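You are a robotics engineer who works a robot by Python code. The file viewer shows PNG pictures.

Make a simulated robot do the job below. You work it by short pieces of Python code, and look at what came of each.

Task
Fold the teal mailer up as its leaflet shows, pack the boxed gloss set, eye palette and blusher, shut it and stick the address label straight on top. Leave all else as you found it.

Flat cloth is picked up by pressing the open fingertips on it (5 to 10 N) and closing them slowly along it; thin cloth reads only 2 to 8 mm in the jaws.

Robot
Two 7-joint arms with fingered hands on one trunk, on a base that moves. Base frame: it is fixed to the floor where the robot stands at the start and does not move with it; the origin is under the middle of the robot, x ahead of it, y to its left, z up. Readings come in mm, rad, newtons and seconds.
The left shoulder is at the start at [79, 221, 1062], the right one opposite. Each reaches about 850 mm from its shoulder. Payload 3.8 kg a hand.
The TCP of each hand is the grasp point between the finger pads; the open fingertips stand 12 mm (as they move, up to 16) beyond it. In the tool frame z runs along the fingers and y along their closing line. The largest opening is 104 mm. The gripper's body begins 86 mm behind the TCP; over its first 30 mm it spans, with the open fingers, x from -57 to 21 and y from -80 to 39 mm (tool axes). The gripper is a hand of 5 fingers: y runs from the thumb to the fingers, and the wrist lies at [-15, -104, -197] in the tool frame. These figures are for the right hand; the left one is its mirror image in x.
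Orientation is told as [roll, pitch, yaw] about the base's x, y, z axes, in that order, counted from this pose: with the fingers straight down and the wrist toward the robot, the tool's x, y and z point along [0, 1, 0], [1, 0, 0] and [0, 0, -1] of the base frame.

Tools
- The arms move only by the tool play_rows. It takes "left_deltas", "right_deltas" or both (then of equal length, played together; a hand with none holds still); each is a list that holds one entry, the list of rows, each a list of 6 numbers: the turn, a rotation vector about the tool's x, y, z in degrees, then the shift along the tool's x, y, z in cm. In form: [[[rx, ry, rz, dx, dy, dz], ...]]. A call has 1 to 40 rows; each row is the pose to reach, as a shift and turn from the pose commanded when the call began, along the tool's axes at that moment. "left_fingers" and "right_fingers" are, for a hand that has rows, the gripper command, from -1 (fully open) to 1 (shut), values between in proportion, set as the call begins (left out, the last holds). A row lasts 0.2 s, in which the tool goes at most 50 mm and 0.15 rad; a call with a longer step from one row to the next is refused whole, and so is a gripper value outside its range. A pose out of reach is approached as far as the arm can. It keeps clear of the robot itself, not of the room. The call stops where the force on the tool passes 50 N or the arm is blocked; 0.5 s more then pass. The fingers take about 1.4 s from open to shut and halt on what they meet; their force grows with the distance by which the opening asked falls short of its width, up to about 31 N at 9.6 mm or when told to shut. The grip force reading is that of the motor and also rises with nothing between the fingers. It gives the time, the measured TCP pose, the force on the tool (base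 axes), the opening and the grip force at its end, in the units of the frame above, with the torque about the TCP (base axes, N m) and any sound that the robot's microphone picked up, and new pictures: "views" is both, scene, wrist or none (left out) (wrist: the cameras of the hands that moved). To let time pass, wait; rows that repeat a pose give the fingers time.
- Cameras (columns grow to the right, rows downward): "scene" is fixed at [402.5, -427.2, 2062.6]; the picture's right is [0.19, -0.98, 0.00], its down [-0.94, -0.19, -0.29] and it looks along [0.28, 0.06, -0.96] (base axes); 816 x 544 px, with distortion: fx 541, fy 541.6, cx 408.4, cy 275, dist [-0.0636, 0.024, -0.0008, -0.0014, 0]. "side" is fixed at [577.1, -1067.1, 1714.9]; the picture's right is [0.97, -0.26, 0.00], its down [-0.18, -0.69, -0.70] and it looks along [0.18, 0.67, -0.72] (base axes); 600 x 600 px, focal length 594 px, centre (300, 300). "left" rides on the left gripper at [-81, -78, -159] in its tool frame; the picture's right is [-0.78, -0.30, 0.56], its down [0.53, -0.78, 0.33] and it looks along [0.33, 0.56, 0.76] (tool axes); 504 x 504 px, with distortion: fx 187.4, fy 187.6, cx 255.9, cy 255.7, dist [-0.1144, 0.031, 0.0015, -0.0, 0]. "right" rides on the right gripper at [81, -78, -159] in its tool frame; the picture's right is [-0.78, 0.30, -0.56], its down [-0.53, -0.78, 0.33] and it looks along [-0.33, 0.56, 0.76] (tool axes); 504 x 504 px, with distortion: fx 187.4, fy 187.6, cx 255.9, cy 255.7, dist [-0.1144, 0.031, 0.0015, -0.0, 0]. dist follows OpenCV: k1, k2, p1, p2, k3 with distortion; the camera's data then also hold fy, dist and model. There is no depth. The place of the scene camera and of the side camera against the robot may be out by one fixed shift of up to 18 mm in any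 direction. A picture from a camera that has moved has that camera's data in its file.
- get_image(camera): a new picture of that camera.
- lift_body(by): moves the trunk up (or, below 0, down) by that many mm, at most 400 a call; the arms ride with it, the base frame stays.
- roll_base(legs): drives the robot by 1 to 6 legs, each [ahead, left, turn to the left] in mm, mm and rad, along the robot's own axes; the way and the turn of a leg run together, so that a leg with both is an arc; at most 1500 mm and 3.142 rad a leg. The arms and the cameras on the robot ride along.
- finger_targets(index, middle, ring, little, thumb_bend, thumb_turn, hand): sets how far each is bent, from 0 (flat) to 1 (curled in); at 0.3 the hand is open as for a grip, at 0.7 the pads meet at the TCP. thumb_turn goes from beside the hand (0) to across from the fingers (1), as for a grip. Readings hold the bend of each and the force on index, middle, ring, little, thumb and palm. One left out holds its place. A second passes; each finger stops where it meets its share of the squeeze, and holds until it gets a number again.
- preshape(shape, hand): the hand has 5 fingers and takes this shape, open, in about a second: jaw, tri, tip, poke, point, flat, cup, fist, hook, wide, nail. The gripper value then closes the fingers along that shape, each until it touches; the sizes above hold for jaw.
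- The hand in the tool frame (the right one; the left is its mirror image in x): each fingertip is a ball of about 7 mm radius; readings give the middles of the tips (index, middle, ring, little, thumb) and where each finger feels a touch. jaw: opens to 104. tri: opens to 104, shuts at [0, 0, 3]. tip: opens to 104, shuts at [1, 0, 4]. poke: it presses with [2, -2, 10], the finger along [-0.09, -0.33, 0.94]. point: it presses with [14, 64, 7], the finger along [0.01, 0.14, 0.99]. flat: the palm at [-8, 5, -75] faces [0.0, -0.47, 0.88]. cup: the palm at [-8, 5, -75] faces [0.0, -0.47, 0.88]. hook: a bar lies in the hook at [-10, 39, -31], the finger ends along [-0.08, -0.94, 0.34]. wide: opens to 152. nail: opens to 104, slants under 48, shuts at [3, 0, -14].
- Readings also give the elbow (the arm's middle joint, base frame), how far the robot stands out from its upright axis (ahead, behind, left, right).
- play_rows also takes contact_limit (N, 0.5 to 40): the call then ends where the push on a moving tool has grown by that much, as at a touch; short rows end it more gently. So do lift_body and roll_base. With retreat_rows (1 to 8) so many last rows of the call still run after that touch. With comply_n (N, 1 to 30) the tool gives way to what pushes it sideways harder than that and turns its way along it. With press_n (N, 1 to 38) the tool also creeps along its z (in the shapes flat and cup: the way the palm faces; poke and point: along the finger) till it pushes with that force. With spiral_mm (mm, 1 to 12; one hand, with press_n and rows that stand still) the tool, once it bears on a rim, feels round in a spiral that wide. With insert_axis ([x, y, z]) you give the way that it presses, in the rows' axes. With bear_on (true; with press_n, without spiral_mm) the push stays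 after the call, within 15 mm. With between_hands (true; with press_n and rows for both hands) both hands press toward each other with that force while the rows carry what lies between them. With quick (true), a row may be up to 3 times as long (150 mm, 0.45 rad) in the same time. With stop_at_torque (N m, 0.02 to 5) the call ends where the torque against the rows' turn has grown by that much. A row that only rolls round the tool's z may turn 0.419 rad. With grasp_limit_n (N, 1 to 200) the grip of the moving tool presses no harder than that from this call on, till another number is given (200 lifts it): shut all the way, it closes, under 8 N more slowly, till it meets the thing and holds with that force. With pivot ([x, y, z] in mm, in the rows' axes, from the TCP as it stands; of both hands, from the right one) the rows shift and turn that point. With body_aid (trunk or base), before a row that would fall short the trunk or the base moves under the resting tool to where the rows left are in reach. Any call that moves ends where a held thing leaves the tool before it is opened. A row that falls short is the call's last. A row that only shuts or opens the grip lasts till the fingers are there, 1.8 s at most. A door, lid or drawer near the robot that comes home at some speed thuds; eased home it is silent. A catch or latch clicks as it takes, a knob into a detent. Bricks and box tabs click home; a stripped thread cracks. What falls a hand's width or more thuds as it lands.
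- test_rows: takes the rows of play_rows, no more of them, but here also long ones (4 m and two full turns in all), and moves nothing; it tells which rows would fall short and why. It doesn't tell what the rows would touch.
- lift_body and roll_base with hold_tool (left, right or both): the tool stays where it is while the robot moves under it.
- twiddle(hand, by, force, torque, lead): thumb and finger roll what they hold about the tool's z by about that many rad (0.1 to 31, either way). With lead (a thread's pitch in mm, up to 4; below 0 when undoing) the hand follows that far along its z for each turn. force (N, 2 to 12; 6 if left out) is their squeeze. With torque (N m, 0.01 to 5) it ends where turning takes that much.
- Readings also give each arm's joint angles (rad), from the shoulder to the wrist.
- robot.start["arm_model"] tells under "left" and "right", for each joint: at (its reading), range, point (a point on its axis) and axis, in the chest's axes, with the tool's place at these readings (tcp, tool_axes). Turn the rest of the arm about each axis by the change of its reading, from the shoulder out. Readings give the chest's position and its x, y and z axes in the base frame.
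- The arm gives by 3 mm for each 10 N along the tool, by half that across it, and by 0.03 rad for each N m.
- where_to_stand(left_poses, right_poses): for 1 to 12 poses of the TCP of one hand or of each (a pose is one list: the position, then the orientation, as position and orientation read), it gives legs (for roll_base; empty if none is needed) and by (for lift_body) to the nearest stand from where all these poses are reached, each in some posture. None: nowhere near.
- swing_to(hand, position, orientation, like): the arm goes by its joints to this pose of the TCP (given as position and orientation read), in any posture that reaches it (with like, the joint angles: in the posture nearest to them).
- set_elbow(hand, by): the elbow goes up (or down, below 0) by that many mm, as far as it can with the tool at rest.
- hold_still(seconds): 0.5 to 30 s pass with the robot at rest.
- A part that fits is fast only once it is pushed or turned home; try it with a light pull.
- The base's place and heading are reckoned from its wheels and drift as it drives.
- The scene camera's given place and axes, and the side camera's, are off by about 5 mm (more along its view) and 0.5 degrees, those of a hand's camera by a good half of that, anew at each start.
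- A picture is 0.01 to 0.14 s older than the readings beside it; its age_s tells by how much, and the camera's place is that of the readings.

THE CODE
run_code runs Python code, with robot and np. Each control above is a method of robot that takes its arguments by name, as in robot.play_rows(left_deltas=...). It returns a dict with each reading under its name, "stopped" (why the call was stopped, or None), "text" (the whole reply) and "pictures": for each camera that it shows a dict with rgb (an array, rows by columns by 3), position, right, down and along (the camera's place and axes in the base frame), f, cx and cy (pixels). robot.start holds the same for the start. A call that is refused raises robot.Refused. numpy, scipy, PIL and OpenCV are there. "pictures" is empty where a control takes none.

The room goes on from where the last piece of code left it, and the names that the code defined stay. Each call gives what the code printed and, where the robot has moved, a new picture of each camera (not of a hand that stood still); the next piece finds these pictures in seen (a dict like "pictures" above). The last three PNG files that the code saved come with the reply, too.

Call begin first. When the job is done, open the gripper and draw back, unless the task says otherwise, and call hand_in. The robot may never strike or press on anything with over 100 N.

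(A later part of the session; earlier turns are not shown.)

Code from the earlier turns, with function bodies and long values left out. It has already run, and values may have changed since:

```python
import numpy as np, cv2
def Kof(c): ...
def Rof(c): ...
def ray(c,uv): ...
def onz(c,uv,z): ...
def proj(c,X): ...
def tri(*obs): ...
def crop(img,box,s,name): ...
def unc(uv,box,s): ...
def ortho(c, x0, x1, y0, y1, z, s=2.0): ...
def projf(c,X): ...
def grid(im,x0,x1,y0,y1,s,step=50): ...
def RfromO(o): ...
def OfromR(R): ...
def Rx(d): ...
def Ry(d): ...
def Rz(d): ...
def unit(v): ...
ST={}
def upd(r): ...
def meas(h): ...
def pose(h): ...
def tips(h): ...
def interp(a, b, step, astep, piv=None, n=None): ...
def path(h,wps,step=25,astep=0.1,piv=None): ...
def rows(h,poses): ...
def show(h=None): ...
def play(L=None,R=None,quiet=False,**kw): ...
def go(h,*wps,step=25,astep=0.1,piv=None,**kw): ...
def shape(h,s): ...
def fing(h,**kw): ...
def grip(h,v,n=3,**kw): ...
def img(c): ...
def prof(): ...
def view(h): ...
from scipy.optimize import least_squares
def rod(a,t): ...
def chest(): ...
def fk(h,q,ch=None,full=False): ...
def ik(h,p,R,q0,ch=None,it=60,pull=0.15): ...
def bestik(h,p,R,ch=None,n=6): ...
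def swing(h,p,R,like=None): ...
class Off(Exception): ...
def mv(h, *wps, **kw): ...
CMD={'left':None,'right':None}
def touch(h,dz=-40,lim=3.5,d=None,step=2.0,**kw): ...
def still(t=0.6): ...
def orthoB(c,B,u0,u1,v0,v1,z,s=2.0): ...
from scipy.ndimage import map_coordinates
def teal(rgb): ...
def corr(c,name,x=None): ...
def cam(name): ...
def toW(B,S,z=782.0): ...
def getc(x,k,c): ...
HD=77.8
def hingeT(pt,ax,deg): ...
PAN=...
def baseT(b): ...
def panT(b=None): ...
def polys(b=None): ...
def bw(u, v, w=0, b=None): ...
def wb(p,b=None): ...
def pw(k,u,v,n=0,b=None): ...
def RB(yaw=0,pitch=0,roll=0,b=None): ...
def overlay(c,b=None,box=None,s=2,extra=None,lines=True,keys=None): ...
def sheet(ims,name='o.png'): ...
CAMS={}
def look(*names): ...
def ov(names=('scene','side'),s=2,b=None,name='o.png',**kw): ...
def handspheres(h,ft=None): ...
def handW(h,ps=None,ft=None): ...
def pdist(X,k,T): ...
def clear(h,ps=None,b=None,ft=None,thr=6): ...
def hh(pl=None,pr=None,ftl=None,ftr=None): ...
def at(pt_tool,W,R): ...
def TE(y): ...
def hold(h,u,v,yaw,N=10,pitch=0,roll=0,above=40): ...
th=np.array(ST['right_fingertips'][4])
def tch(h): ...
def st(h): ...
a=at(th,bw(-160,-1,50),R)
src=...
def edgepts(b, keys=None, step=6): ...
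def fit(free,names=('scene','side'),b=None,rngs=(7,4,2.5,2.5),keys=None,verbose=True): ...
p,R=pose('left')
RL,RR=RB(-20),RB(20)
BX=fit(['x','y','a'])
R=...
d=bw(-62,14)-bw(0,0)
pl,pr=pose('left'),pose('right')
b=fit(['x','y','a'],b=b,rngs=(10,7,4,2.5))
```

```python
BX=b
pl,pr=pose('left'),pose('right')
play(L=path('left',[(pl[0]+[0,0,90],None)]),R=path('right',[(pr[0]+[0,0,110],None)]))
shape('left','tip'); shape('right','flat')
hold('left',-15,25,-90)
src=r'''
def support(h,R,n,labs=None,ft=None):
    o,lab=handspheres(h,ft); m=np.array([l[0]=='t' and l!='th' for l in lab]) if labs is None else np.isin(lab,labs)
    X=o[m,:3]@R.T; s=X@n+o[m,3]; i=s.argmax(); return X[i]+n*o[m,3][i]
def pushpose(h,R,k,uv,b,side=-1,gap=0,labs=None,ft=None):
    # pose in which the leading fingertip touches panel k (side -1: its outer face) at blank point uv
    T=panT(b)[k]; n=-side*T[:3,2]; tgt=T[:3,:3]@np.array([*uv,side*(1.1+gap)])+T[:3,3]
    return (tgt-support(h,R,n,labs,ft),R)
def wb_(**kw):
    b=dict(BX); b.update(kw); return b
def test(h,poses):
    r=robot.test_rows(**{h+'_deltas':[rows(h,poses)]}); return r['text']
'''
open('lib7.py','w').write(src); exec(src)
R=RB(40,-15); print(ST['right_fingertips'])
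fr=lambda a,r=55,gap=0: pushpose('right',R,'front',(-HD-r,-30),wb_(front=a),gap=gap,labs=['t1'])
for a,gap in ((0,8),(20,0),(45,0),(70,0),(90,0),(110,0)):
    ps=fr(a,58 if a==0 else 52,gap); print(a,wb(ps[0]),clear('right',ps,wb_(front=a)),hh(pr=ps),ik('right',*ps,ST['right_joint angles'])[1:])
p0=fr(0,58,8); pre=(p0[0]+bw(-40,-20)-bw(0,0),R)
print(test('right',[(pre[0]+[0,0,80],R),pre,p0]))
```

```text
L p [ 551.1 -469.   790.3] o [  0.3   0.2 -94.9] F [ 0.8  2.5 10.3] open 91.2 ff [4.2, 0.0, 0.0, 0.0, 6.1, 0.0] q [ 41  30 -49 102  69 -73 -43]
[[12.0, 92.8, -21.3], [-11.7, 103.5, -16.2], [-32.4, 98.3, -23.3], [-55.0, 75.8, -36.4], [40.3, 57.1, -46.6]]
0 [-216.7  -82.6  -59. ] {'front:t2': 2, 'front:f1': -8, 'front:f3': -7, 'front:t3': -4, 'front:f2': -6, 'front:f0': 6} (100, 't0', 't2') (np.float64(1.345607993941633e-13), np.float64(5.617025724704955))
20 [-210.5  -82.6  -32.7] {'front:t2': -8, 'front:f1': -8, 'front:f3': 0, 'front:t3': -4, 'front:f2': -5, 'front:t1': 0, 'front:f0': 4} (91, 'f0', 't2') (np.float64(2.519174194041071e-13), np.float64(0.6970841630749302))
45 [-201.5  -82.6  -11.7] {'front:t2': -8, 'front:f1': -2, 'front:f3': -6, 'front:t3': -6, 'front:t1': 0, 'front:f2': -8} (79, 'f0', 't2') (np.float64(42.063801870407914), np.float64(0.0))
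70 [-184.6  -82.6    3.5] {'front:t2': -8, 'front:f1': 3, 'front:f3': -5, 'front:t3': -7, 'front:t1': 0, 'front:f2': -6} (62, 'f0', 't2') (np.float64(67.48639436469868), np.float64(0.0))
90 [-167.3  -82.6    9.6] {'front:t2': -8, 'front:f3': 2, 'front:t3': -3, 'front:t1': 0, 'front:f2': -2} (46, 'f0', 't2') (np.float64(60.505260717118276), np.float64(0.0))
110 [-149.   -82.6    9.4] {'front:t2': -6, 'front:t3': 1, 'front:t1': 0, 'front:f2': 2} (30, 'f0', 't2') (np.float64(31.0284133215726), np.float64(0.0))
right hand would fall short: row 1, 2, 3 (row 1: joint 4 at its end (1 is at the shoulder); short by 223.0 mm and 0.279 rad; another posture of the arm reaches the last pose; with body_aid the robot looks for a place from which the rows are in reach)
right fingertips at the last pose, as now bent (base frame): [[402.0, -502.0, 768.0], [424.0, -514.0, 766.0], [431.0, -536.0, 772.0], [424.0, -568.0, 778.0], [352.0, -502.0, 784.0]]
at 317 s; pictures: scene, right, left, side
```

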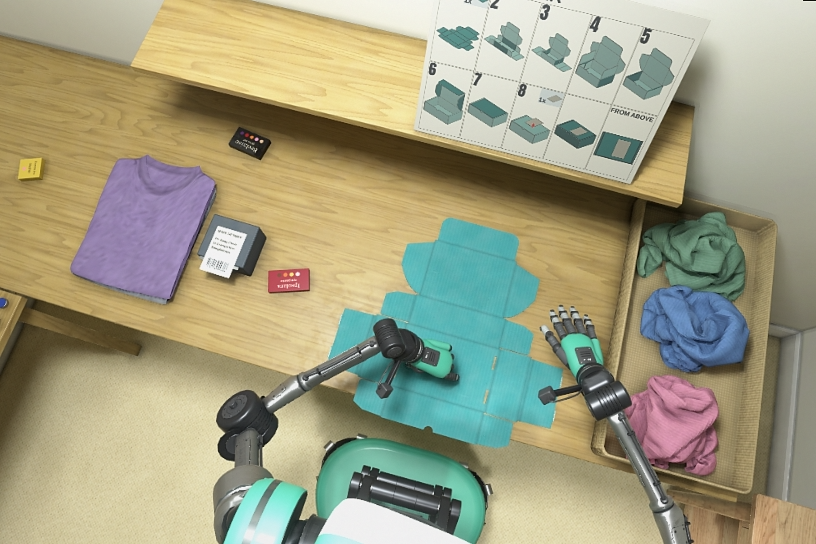

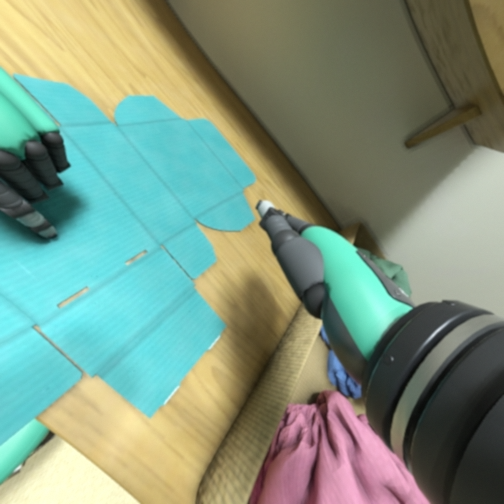

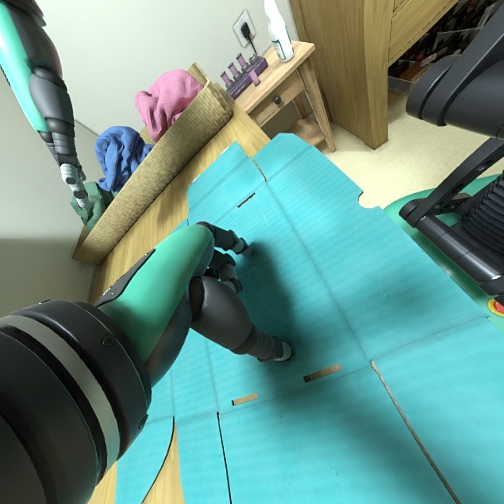

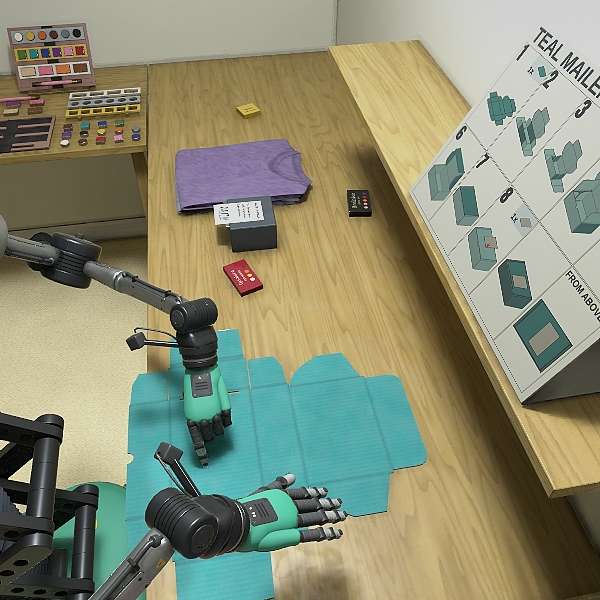

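```python
src=r'''
WT=[np.eye(4)]   # extra planar correction of the fixed cameras (odometry drift)
def cam(name):
    c=corr(img(name),name)
    if name in('scene','side'):
        T=WT[0]; c['position']=T[:3,:3]@c['position']+T[:3,3]
        for k in('right','down','along'): c[k]=T[:3,:3]@c[k]
    return c
def rereg(bf,bh):
    D=baseT(bh)@np.linalg.inv(baseT(bf)); WT[0]=D@WT[0]; print('drift',round(bh['x']-bf['x'],1),round(bh['y']-bf['y'],1),round(bh['a']-bf['a'],2))
def TE(y):
    T=WT[0]; a=T@[444.4,-510,0,1]; e=T@[444.4+85.8,490,0,1]; return a[0]+(y-a[1])*(e[0]-a[0])/(e[1]-a[1])
def roll(*legs):
    r=upd(robot.roll_base(legs=[list(l) for l in legs])); CMD['left']=CMD['right']=None
    print('roll',r['stopped'],ST['robot x, y, heading']); return r
'''
open('lib8.py','w').write(src); exec(src)
p,R=pose('left'); mv('left',(p+[0,0,100],R))
roll([-110,0,0])
mv('left',(bw(0,90,130),RB(-50)))
mv('right',(bw(-60,-150,130),RB(40,-5)))
look('scene','side','left','right')
bf=fit(['x','y','a']); bl=fit(['x','y','a'],('left',)); br=fit(['x','y','a'],('right',)); bh=fit(['x','y','a'],('left','right'))
rereg(bf,bh); BX=bh
hold('left',-15,25,-90)
R=RB(35,-15)
fr=lambda a,r=55,gap=0: pushpose('right',R,'front',(-HD-r,-30),wb_(front=a),gap=gap,labs=['t1','t2'])
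for a,gap in ((0,14),(20,0),(45,0),(70,0),(90,0),(110,0)):
    ps=fr(a,58 if a==0 else 52,gap); print(a,wb(ps[0]),clear('right',ps,wb_(front=a)),hh(pr=ps),np.round(ik('right',*ps,ST['right_joint angles'])[1:]))
p0=fr(0,58,14); pre=(p0[0]+bw(-35,-10)-bw(0,0),R)
print(test('right',[(pre[0]+[0,0,80],R),pre,p0,fr(45),fr(90),fr(110)]))
```

```text
off left 7.1 mm 0.2 deg
roll None [23.6, -445.9, -0.061]
fit {'x': 562.9, 'y': -497.2, 'a': -5.1} n 546 med 0.2
fit {'x': 565.3, 'y': -497.2, 'a': -4.9} n 211 med 0.24
fit {'x': 564.6, 'y': -494.3, 'a': -5.5} n 241 med 0.34
fit {'x': 565.1, 'y': -496.3, 'a': -5.1} n 443 med 0.4
drift 2.2 0.8 -0.01
L p [ 554.  -472.8  790. ] o [  0.4  -0.3 -94.8] F [0.9 0.8 8.8] open 96.3 ff [4.4, 0.0, 0.0, 0.1, 5.2, 0.0] q [ 54  17 -47  72  73 -75 -58]
0 [-227.2  -54.5  -70.5] {'front:f3': -6, 'front:f1': 3, 'front:f2': -5} (112, 't0', 't2') [ 0. 16.]
20 [-221.   -54.5  -38.2] {'front:t2': 0, 'front:f1': -3, 'front:f3': -9, 'front:t3': -4, 'front:f2': -9} (100, 'f0', 't2') [ 0. 11.]
45 [-212.1  -54.5  -17.3] {'front:f3': -1, 'front:t2': 0, 'front:t3': 1, 'front:f2': 0} (87, 'f0', 't2') [0. 8.]
70 [-195.1  -54.5   -2. ] {'front:t2': 0, 'front:t3': 5, 'front:f2': 4} (68, 'f0', 't2') [0. 8.]
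90 [-177.8  -54.5    4.1] {'front:t2': 0} (51, 'f0', 't2') [0. 9.]
110 [-159.5  -54.5    3.9] {'front:t2': 0, 'front:t1': 4} (33, 'f0', 't2') [ 0. 12.]
right hand would fall short: row 1 (row 1: joint 4 at its end (1 is at the shoulder); short by 95.0 mm and 0.07 rad; another posture of the arm reaches the last pose; with body_aid the robot looks for a place from which the rows are in reach)
right fingertips at the last pose, as now bent (base frame): [[471.0, -483.0, 832.0], [492.0, -498.0, 830.0], [497.0, -520.0, 837.0], [487.0, -551.0, 842.0], [421.0, -480.0, 848.0]]
at 333 s; pictures: scene, right, left, side
```

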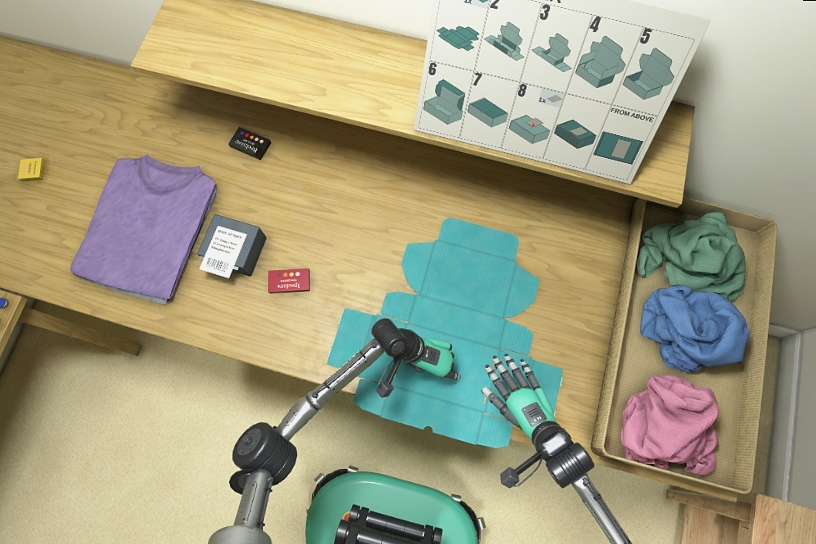

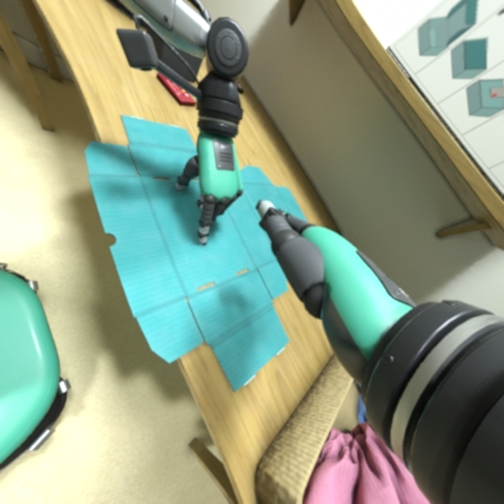

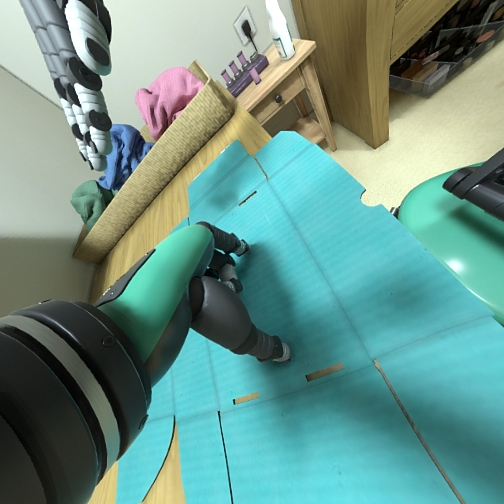

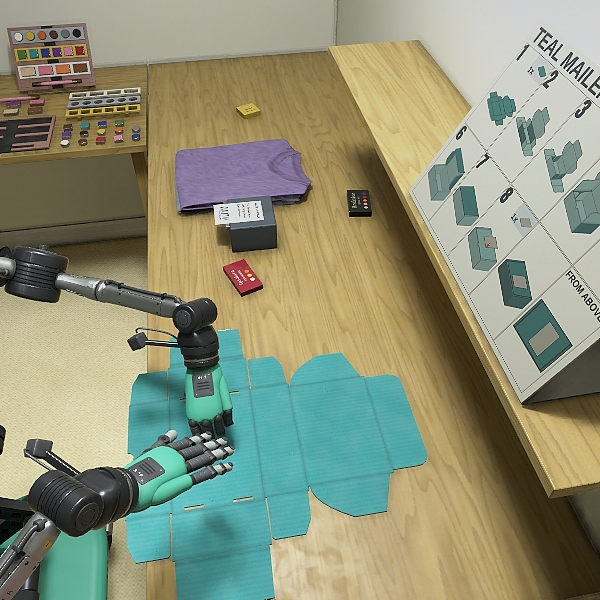

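```python
R=RB(42,-15)
fr=lambda a,r=55,gap=0: pushpose('right',R,'front',(-HD-r,-35),wb_(front=a),gap=gap,labs=['t1','t2','t3'])
p0=fr(0,58,12); pre=(p0[0]+bw(-28,-10)-bw(0,0),R)
mv('right',(pre[0]+[20,-20,70],R),(pre[0]+[0,0,45],R),pre); show('right'); print(wb(tips('right')))
mv('right',p0,step=10)
for a in (10,25,45,70,90):
    go('right',fr(a,52),step=5); still(0.5); print(a,end=' '); st('right')
st('left')
look('scene','side','left','right'); b=fit(['x','y','a','front'],b=wb_(front=90)); ov(('scene','side','left'),b=b,s=1.5)
```

```text
R p [ 312.3 -519.1  705.4] o [ -0.1 -14.8  36.8] F [-0.4  0.   1. ] open 0.1 ff [0.0, 0.0, 0.0, 0.1, 0.1, 0.0] q [  2  54 -56 128 -14 -34  47]
[[-194.3   20.   -31.6]
 [-170.5   10.2  -33.9]
 [-161.8   -9.8  -28.3]
 [-165.4  -43.4  -21.4]
 [-244.4   13.8  -16.5]]
10 R tips [[-157.6, 27.8, -9.4], [-207.7, 21.5, 5.7]] F [-2.2  0.3 -2.9] ff [0.1, 0.0, 0.5, 3.6, 0.0, 0.0] touch {2: array([-117.1,   -1.2,   -5.2]), 3: array([-146.3,  -51. ,   21.3])}
25 R tips [[-157.4, 28.2, 3.3], [-207.5, 21.8, 18.6]] F [-0.4 -0.1 -3.4] ff [0.1, 0.0, 0.1, 2.7, 0.0, 0.1] touch {3: array([-143.5,  -49.4,   30.4])}
45 R tips [[-146.8, 28.5, 19.3], [-197.6, 21.5, 35.0]] F [-2.2 -1.3 -4.6] ff [0.0, 0.0, 1.4, 3.9, 0.1, 0.1] touch {2: array([-123.3,  -12.4,   38.6]), 3: array([-116.4,  -39. ,   33.5])}
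70 R tips [[-135.1, -2.4, 42.8], [-185.9, -8.9, 56.9]] F [-2.6 -0.3 -2.8] ff [0.1, 0.1, 3.4, 0.0, 0.0, 0.0] touch {2: array([-100.7,  -34.2,   49.8])}
90 R tips [[-114.5, -3.5, 50.3], [-165.3, -9.7, 64.3]] F [-2.1 -1.  -3.1] ff [0.0, 0.0, 3.8, 0.1, 0.1, 0.1] touch {2: array([-76. , -33.4,  52.4])}
L tips [[-13.9, -38.3, 7.0], [-14.7, 78.7, 7.9]] F [ 2.7 -1.3  8.9] ff [1.2, 0.0, 0.1, 0.0, 8.4, 0.0] touch {0: array([-14.1, -38.2,   2. ]), 4: array([-18.1,  84.1,   1.3])}
fit {'x': 562.9, 'y': -503.6, 'a': -5.6, 'front': (83.8, 8)} n 69 med 0.47
at 355 s; pictures: scene, right, side, o.png
```

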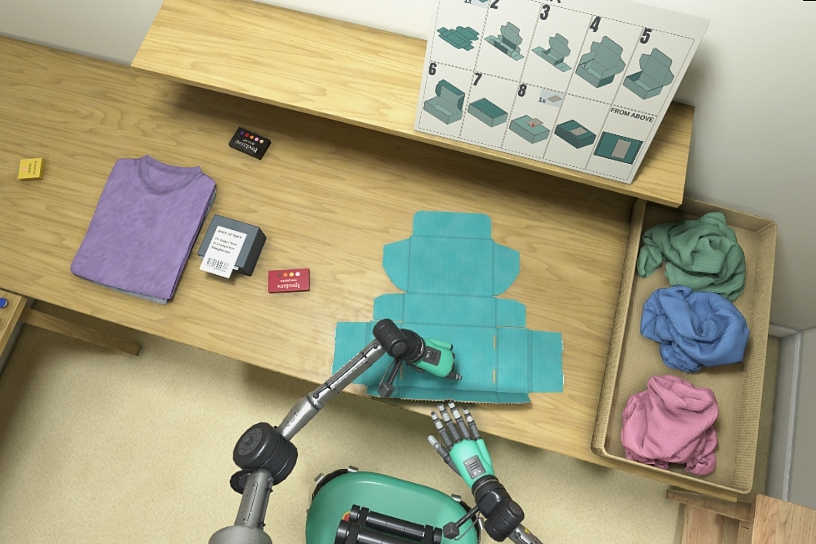

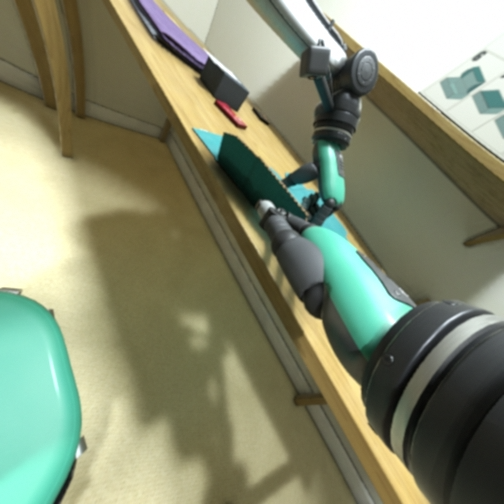

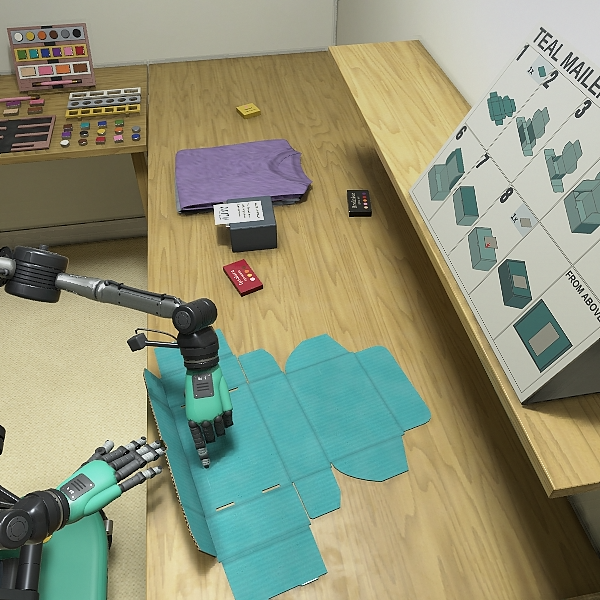

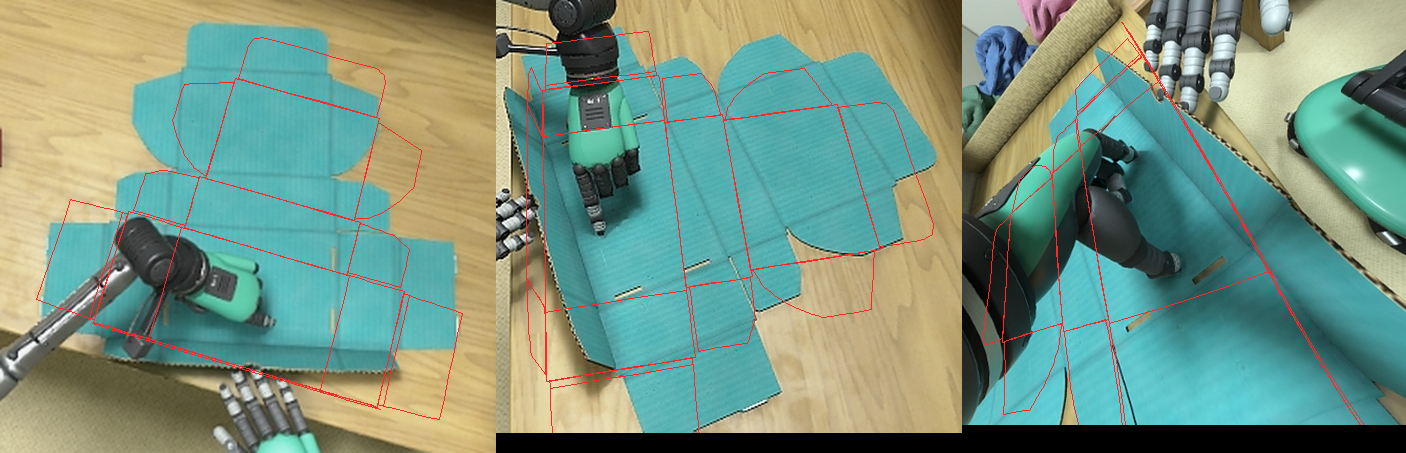

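```python
src=r'''
def masks(c):
    f=cv2.GaussianBlur(c['rgb'],(3,3),0).astype(float); r,g,b=f[...,0],f[...,1],f[...,2]; s=r+g+b+30
    t=(b-r)/s; gb=(g-b)/s
    tl=(t>0.09)&(gb<0.30*t+0.012); bg=(t<-0.05)
    return tl,bg
def render(c,b,sc=1):
    H,W=c['rgb'].shape[:2]; m=np.zeros((H,W),np.uint8)
    for k,Q in polys(b).items():
        if 'dist' in c and c['f']<300:
            Q=np.vstack([Q,Q[:1]]); Q=np.vstack([np.linspace(Q[i],Q[i+1],5) for i in range(len(Q)-1)])
        u=projf(c,Q)
        if (np.abs(u)>3000).any(): continue
        cv2.fillPoly(m,[np.round(u*16).astype(np.int32)],1,shift=4)
    return m
def coarse(free,names=('scene','side'),b=None,steps=(16,8,4,2,1),verbose=False):
    b=dict(b or BX); Wt={}
    for n in names:
        tl,bg=masks(CAMS[n]); Wt[n]=tl.astype(np.float32)-bg
    def sc(b): return sum(float((render(CAMS[n],b)*Wt[n]).sum()) for n in names)
    best=sc(b)
    for s in steps:
        for it in range(8):
            imp=False
            for k in free:
                for sg in (1,-1):
                    while True:
                        bb=dict(b); bb[k]+=sg*s*(0.35 if k=='a' else 1); v=sc(bb)
                        if v>best+1: best=v;b=bb;imp=True
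                        else: break
            if not imp: break
    if verbose: print('coarse',{k:round(b[k],1) for k in free})
    return b
def est(free,names=('scene','side'),b=None,**kw):
    b=coarse(free,names,b); return fit(free,names,b,rngs=(4,2.5,2.5),**kw)
XYA=['x','y','a']
'''
open('lib9.py','w').write(src); exec(src)
b=est(XYA+['front'],b=wb_(front=70,a=7))
p,R=pose('right'); go('right',(p+bw(-45,0)-bw(0,0),R),step=6); still(1); st('right')
look('scene','side','left','right'); b=est(XYA+['front'],b=b); BX=b
still(10); look('scene','side','left','right'); b=est(XYA+['front'],b=b); BX=b
ov(('scene','side','left'),b=b,s=1.5)
```

```text
fit {'x': 590.7, 'y': -499.9, 'a': 8.0, 'front': (64.6, 66)} n 590 med 0.18
R tips [[-159.2, -5.4, 51.2], [-210.6, -11.4, 64.6]] F [ 0.4 -0.2 -0.2] ff [0.0, 0.1, 0.1, 0.0, 0.0, 0.0] touch {2: array([-121.2,  -34.8,   52.9])}
fit {'x': 590.7, 'y': -499.9, 'a': 8.0, 'front': (44.3, 68)} n 600 med 0.17
fit {'x': 590.6, 'y': -499.8, 'a': 8.0, 'front': (44.3, 68)} n 600 med 0.17
at 375 s; pictures: scene, right, side, o.png
```

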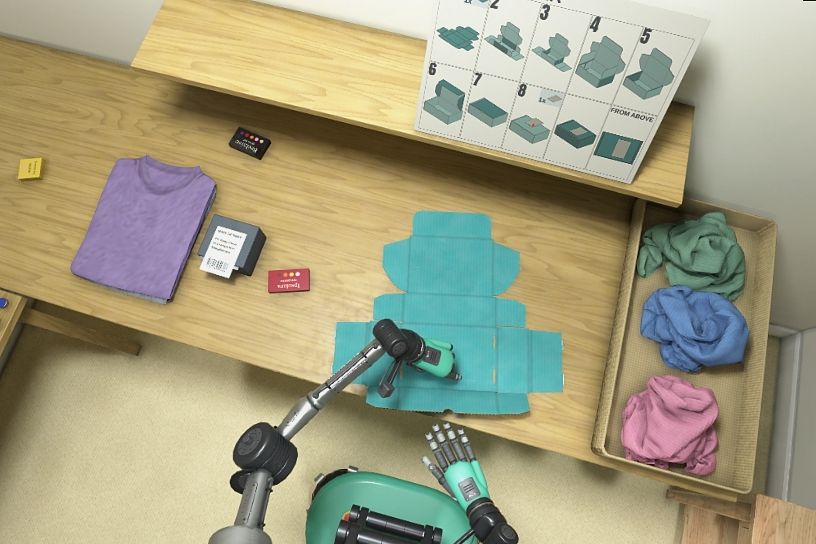

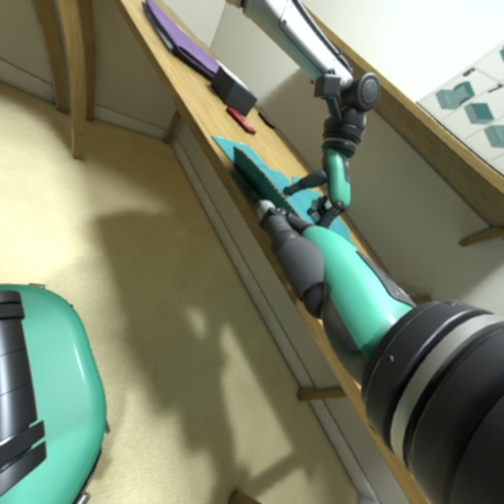

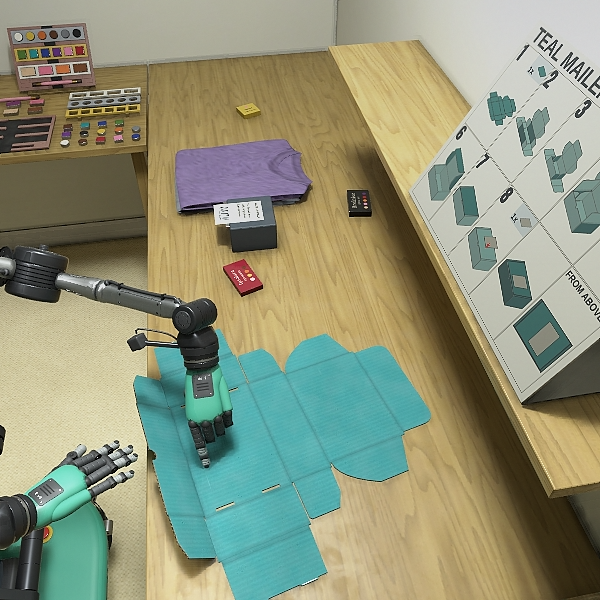

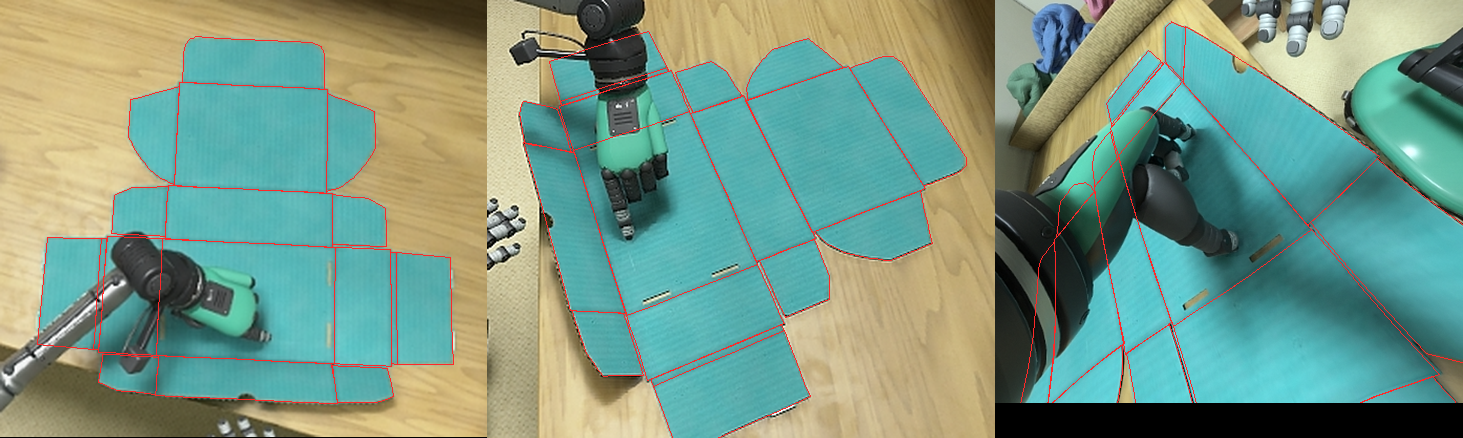

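```python
p,R=pose('left'); mv('left',(p+[0,0,40],R))
hold('left',-5,5,-90,N=16)
R=RB(22,-10)
fr=lambda a,r=55,gap=0: pushpose('right',R,'front',(-HD-r,0),wb_(front=a),gap=gap,labs=['t2'])
for a in (45,90,115): print(clear('right',fr(a),wb_(front=a)),hh(pr=fr(a)),np.round(ik('right',*fr(a),ST['right_joint angles'])[1:]))
mv('right',fr(44,52,14))
for a in (55,75,95,113):
    go('right',fr(a,54),step=5); still(0.5); print(a,end=' '); st('right')
st('left')
look('scene','side'); b=est(XYA+['front'],b=wb_(front=110))
p,R_=pose('right'); go('right',(p+bw(-55,0)-bw(0,0),R_),step=6); still(0.5)
look('scene','side','left'); BX=est(XYA+['front'],b=wb_(front=90))
```

```text
off left 6.3 mm 0.7 deg
L p [ 585.3 -497.7  790.5] o [  0.    0.1 -82.1] F [-0.9  3.6 16.1] open 96.0 ff [6.6, 0.0, 0.1, 0.1, 10.1, 0.0] q [ 56  12 -47  65  67 -69 -48]
{'front:f3': 4, 'front:t2': 0, 'front:f1': 5, 'front:f2': -2} (102, 'th', 't1') [ 0. 10.]
{'front:t2': 0, 'front:t1': 2} (63, 'th', 't1') [ 0. 13.]
{'front:t2': 0, 'front:t1': -2} (42, 'th', 't1') [ 0. 17.]
55 R tips [[-132.5, 42.2, 37.3], [-182.8, 53.2, 53.1]] F [-0.9 -0.9 -2.1] ff [0.0, 0.0, 2.2, 0.0, 0.0, 0.0] touch {2: array([-106.9,    0.8,   36.6])}
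75 R tips [[-117.6, 40.7, 49.7], [-168.0, 51.6, 65.2]] F [-3.7  0.7 -2.9] ff [0.0, 0.1, 3.9, 0.0, 0.1, 0.0] touch {2: array([-92.5,  -2.3,  50.5])}
95 R tips [[-99.4, 39.7, 57.5], [-149.8, 51.0, 72.6]] F [-2.7 -1.5  0. ] ff [0.0, 0.0, 3.4, 0.0, 0.0, 0.0] touch {2: array([-73.5,  -1.9,  58.4])}
113 R tips [[-83.6, 40.9, 54.3], [-134.1, 51.9, 69.2]] F [-3.1  0.6  0.7] ff [0.1, 2.9, 0.0, 0.0, 0.0, 0.0] touch {1: array([-55.9,  25.2,  59. ])}
L tips [[-6.8, -53.1, 6.8], [-5.8, 62.2, 7.9]] F [ 0.1  1.3 16.3] ff [8.3, 0.0, 0.0, 0.1, 7.5, 0.1] touch {0: array([ -6.2, -55.7,   2.7]), 4: array([-7.3, 67.3,  1.8])}
fit {'x': 590.4, 'y': -499.8, 'a': 8.0, 'front': (88.2, 64)} n 666 med 0.16
fit {'x': 590.2, 'y': -499.9, 'a': 8.0, 'front': (83.4, 73)} n 637 med 0.21
at 403 s; pictures: scene, right, left, side
```

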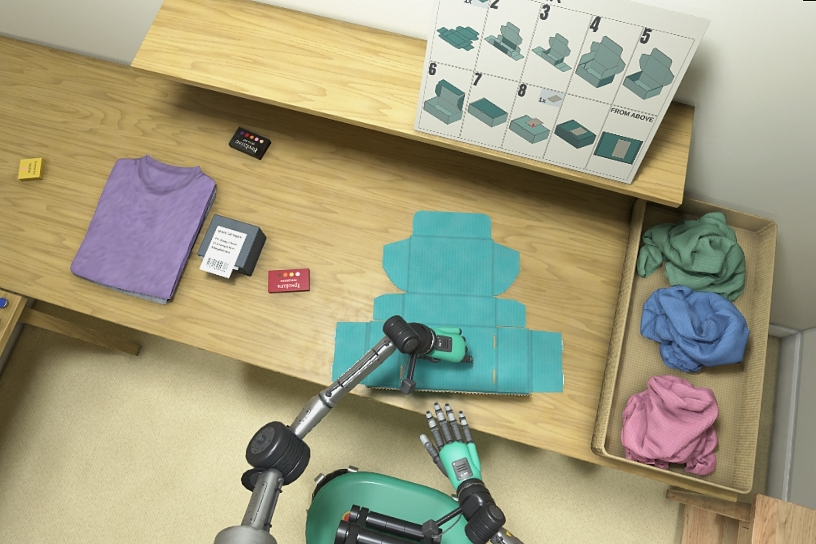

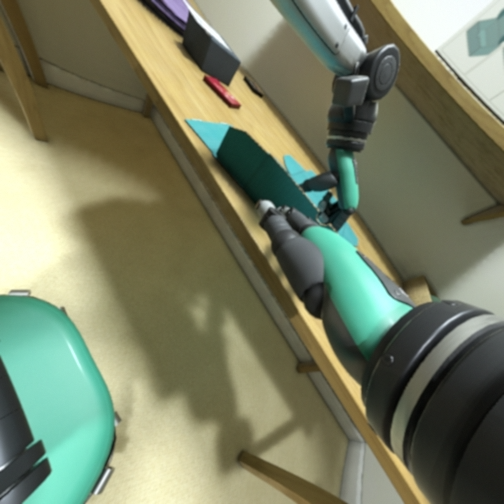

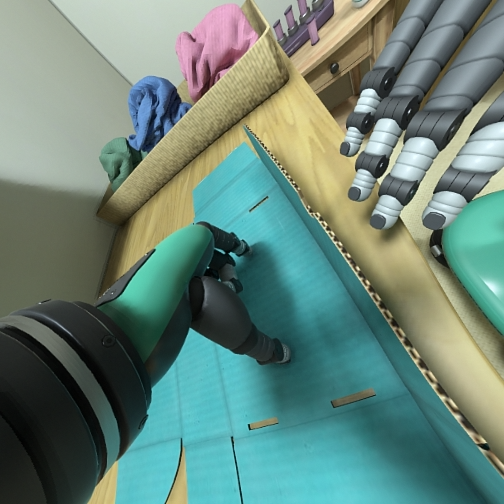

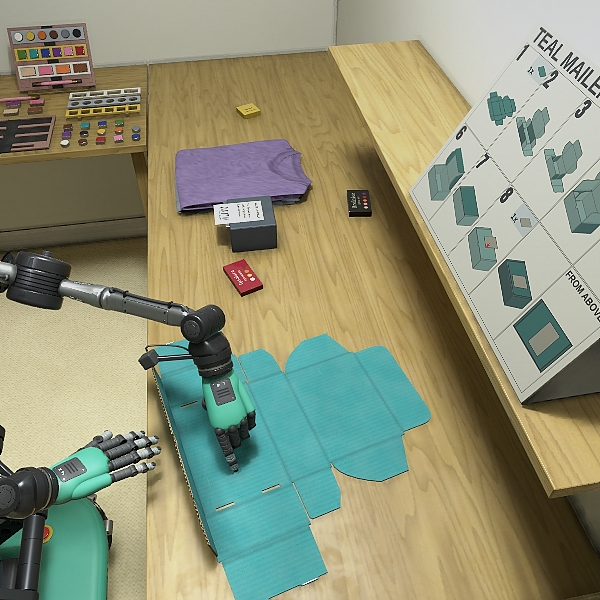

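```python
look('right')
K=['front','feL','feR']
sheet([overlay(CAMS['left'],wb_(front=90),box=(220,100,504,504),s=1.5,keys=K),overlay(CAMS['right'],wb_(front=90),box=(180,100,360,260),s=3.5,keys=K),overlay(CAMS['scene'],wb_(front=90),box=(470,360,560,410),s=5,keys=K)])
```

```text
at 405 s; pictures: o.png
```

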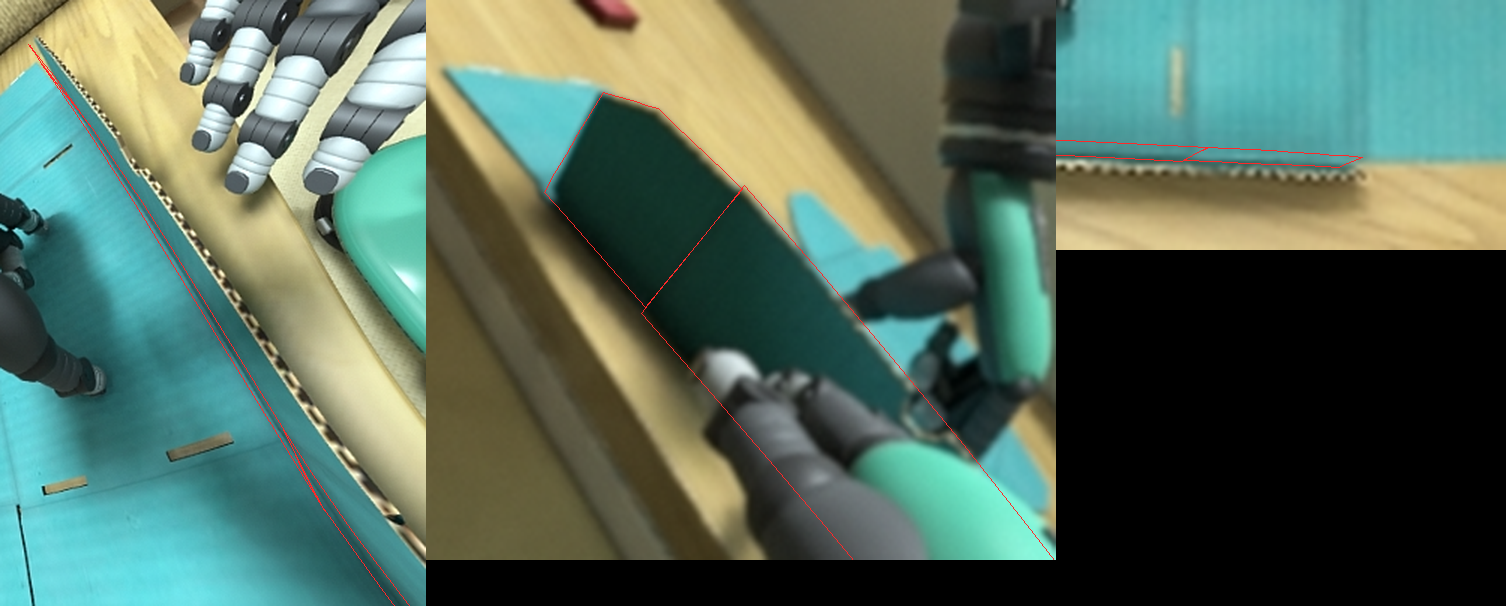

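```python
fr=lambda a,r=55,gap=0: pushpose('right',R,'front',(-HD-r,0),wb_(front=a),gap=gap,labs=['t1','t2'])
print(clear('left',b=wb_(front=124),thr=10),hh(pr=fr(124)))
go('right',fr(85,54),fr(105,54),fr(123,54),step=5); still(0.5); st('right')
t=[v for i,v in tch('right').items() if ST['right_finger forces'][i]>1]; print([90+np.degrees(np.arctan2(a[0]+HD,a[2])) for a in t])
p,R_=pose('right'); go('right',(p+bw(-65,0)-bw(0,0),R_),step=8); still(0.5)
look('scene','left')
sheet([overlay(CAMS['left'],wb_(front=90),box=(220,100,504,504),s=1.2,keys=K),overlay(CAMS['scene'],wb_(front=90),box=(470,360,560,410),s=5,keys=K)])
```

```text
{'base:t0': -1, 'base:t4': -1, 'base:f0': 9, 'front:th': 9, 'table:t0': 1, 'table:t4': 2} (29, 'f0', 't2')
R tips [[-73.0, 18.3, 53.4], [-123.6, 29.0, 68.1]] F [-2.3  0.8  2.4] ff [0.0, 3.0, 0.0, 0.0, 0.0, 0.0] touch {1: array([-44.4,   0.9,  51.4])}
[np.float64(123.01603062799529)]
at 416 s; pictures: scene, right, left, side, o.png
```

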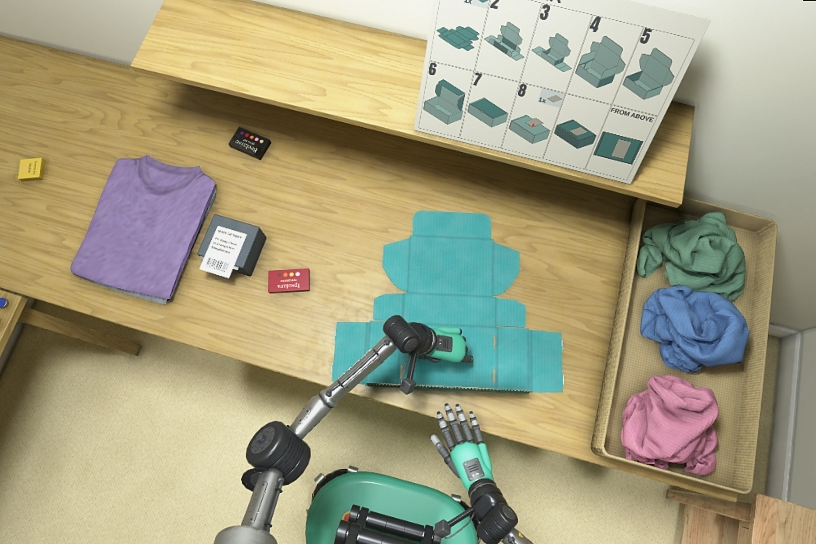

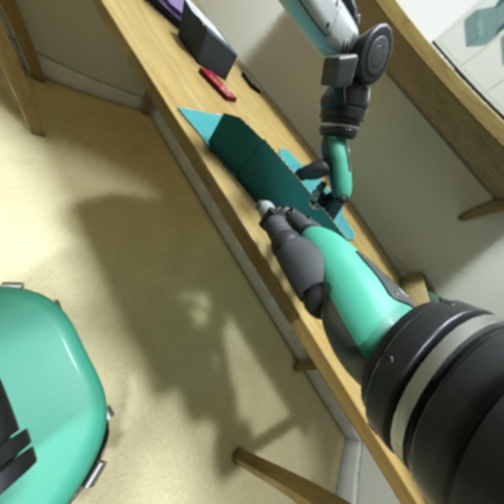

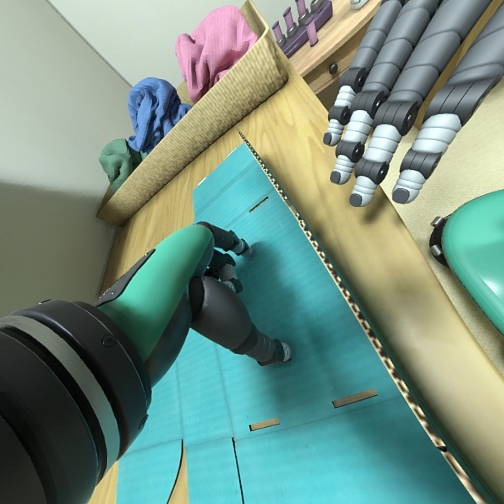

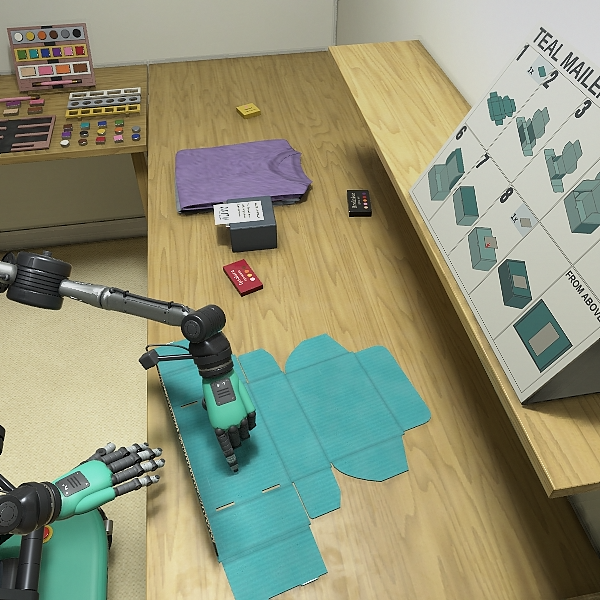

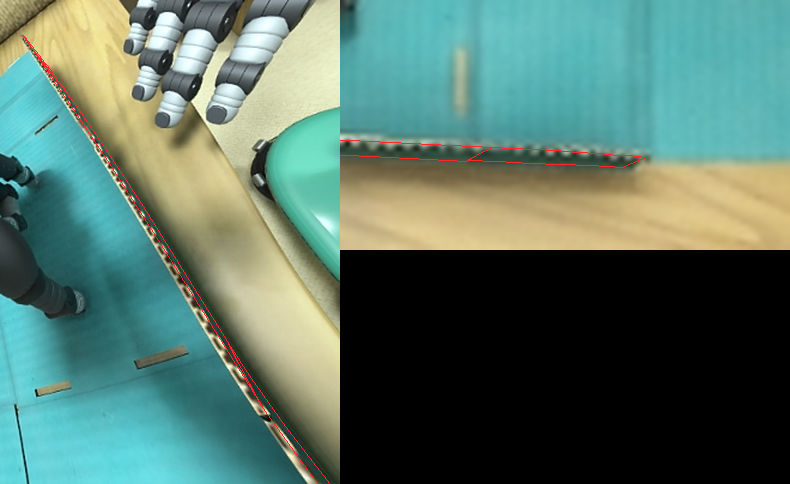

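```python
BX['front']=90.5
def lift(by):
    r=upd(robot.lift_body(by=by)); CMD['left']=CMD['right']=None; print('lift',r['stopped'],ST['chest position']); return r
p,R=pose('left'); mv('left',(p+[0,0,130],R)); mv('left',([560,-200,950],RB(-60)))
p,R=pose('right'); mv('right',(p+[0,-30,150],R),(bw(-90,-60,200),RB(10)))
lift(-60)
shape('right','jaw'); shape('left','flat'); grip('right',-0.1,4,quiet=True)
Rg=RB(0)
mv('right',(bw(-HD,-22,130),Rg),(bw(-HD,-22,47),Rg)); show()
r=grip('right',1,8,grasp_limit_n=12); st('right'); print(ST['right_opening'],ST['right_fingertips'])
```

```text
off left 9.3 mm 0.7 deg
  off right 183.6 mm 15.7 deg
   ['right hand out of reach, approached as far as the arm can: row 3 (row 3: joint 4 at its end (1 is at the shoulder); short by 5.0 mm and 0.0 rad)']
R p [ 382.4 -571.2  848.9] o [ -0.1 -10.1  30.1] F [-0.1 -1.1 -0.7] open 95.9 ff [0.1, 0.0, 0.1, 0.0, 0.1, 0.0] q [ 22  66 -46 144  24 -54  41]
Traceback (most recent call last):
  File "code29", line 6, in <module>
    p,R=pose('right'); mv('right',(p+[0,-30,150],R),(bw(-90,-60,200),RB(10)))
                       ~~^^^^^^^^^^^^^^^^^^^^^^^^^^^^^^^^^^^^^^^^^^^^^^^^^^^^
Off: None 183.6
at 425 s; pictures: scene, right, left, side
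```

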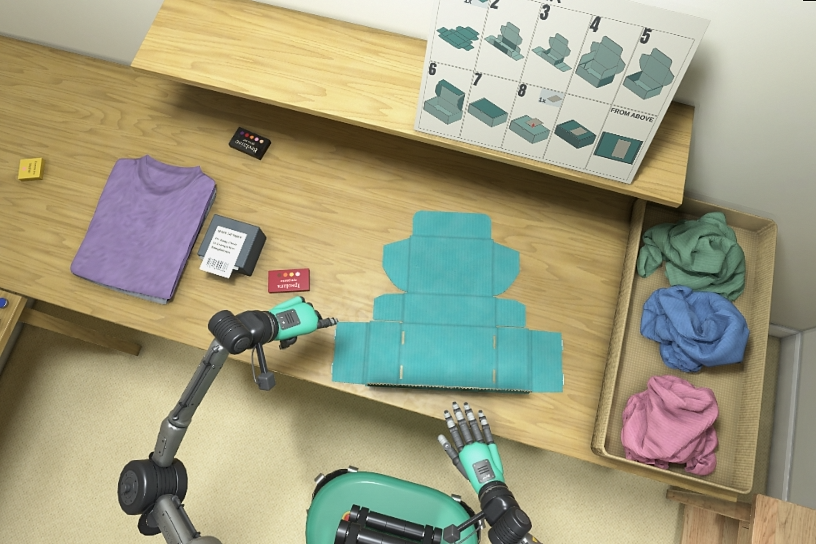

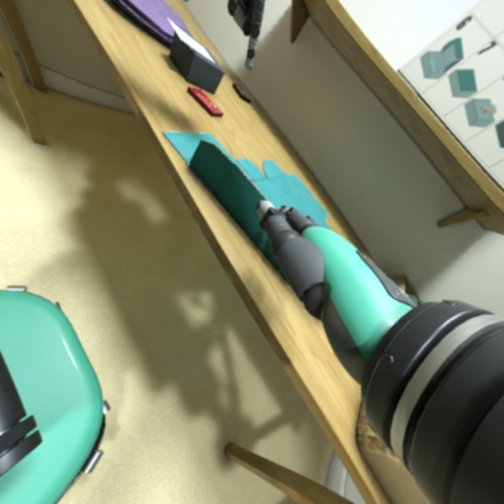

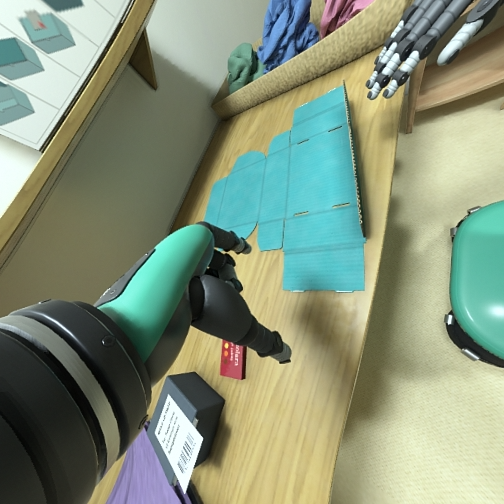

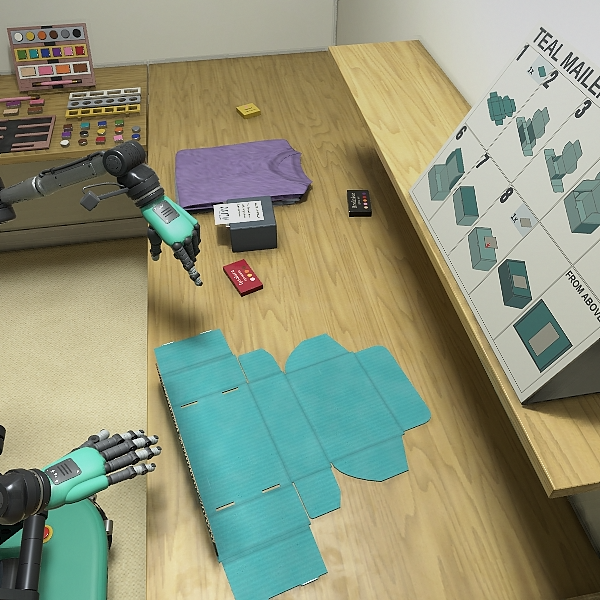

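```python
def mv(h,*wps,chk=True,**kw):
    if chk:
        pp=path(h,wps,60,0.25,kw.get('piv'))[:40]
        t=test(h,pp)
        if 'fall short' in t.split('\n')[0] and 'no row' not in t.split('\n')[0].lower(): raise Off(t.split('\n')[0])
    r=go(h,*wps,quiet=True,**kw)
    e=np.linalg.norm(meas(h)[0]-np.array(wps[-1][0]))
    if r['stopped'] or e>12: show(h); raise Off(str(r['stopped'])+' %.1f'%e)
    return r
print(test('right',[(bw(-90,-60,140),RB(10))]))
mv('right',(bw(-90,-60,140),RB(10)))
lift(-50)
mv('right',(bw(-70,-60,150),RB(10)))
shape('right','jaw'); shape('left','flat'); grip('right',-0.1,4,quiet=True)
Rg=RB(0)
mv('right',(bw(-HD,-22,110),Rg),(bw(-HD,-22,47),Rg)); show()
r=grip('right',1,8,grasp_limit_n=12); st('right'); print(ST['right_opening'],ST['right_fingertips'])
```

```text
every row is in reach
right fingertips at the last pose, as now bent (base frame): [[595.0, -529.0, 948.0], [611.0, -547.0, 943.0], [610.0, -570.0, 948.0], [595.0, -598.0, 960.0], [549.0, -514.0, 971.0]]
lift None [49.9, -447.6, 1110.1]
L p [ 559.9 -199.3  899.3] o [  0.1   0.1 -52.4] F [ 0.4  0.6 -0.7] open 0.0 ff [0.1, 0.0, 0.0, 0.0, 0.0, 0.1] q [ 40  56 -13 106  80 -81 -24]
R p [ 516.1 -533.5  829.4] o [-0.1  0.4  8.1] F [ 0.  -0.8  0.1] open 57.4 ff [0.0, 0.0, 0.0, 0.0, 0.2, 0.0] q [ 47  29 -46 119  24 -91  43]
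R tips [[-74.5, -17.5, 44.5], [-86.7, -22.2, 45.4]] F [ 0.5  0.6 -0.3] ff [5.9, 3.5, 1.7, 0.4, 11.6, 0.0] touch {0: array([-77.5, -17.2,  44.8]), 1: array([-79.4, -34.4,  44. ]), 2: array([-79.8, -50.5,  48.4]), 3: array([-81.3, -64.8,  60.7]), 4: array([-81.8, -23.1,  46.9])}
0.0 [[5.4, 3.6, 3.8], [-10.8, 3.9, 4.2], [-28.3, 2.8, 0.1], [-42.4, 1.5, -12.4], [0.8, -8.6, 2.9]]
at 442 s; pictures: scene, right, left, side
```

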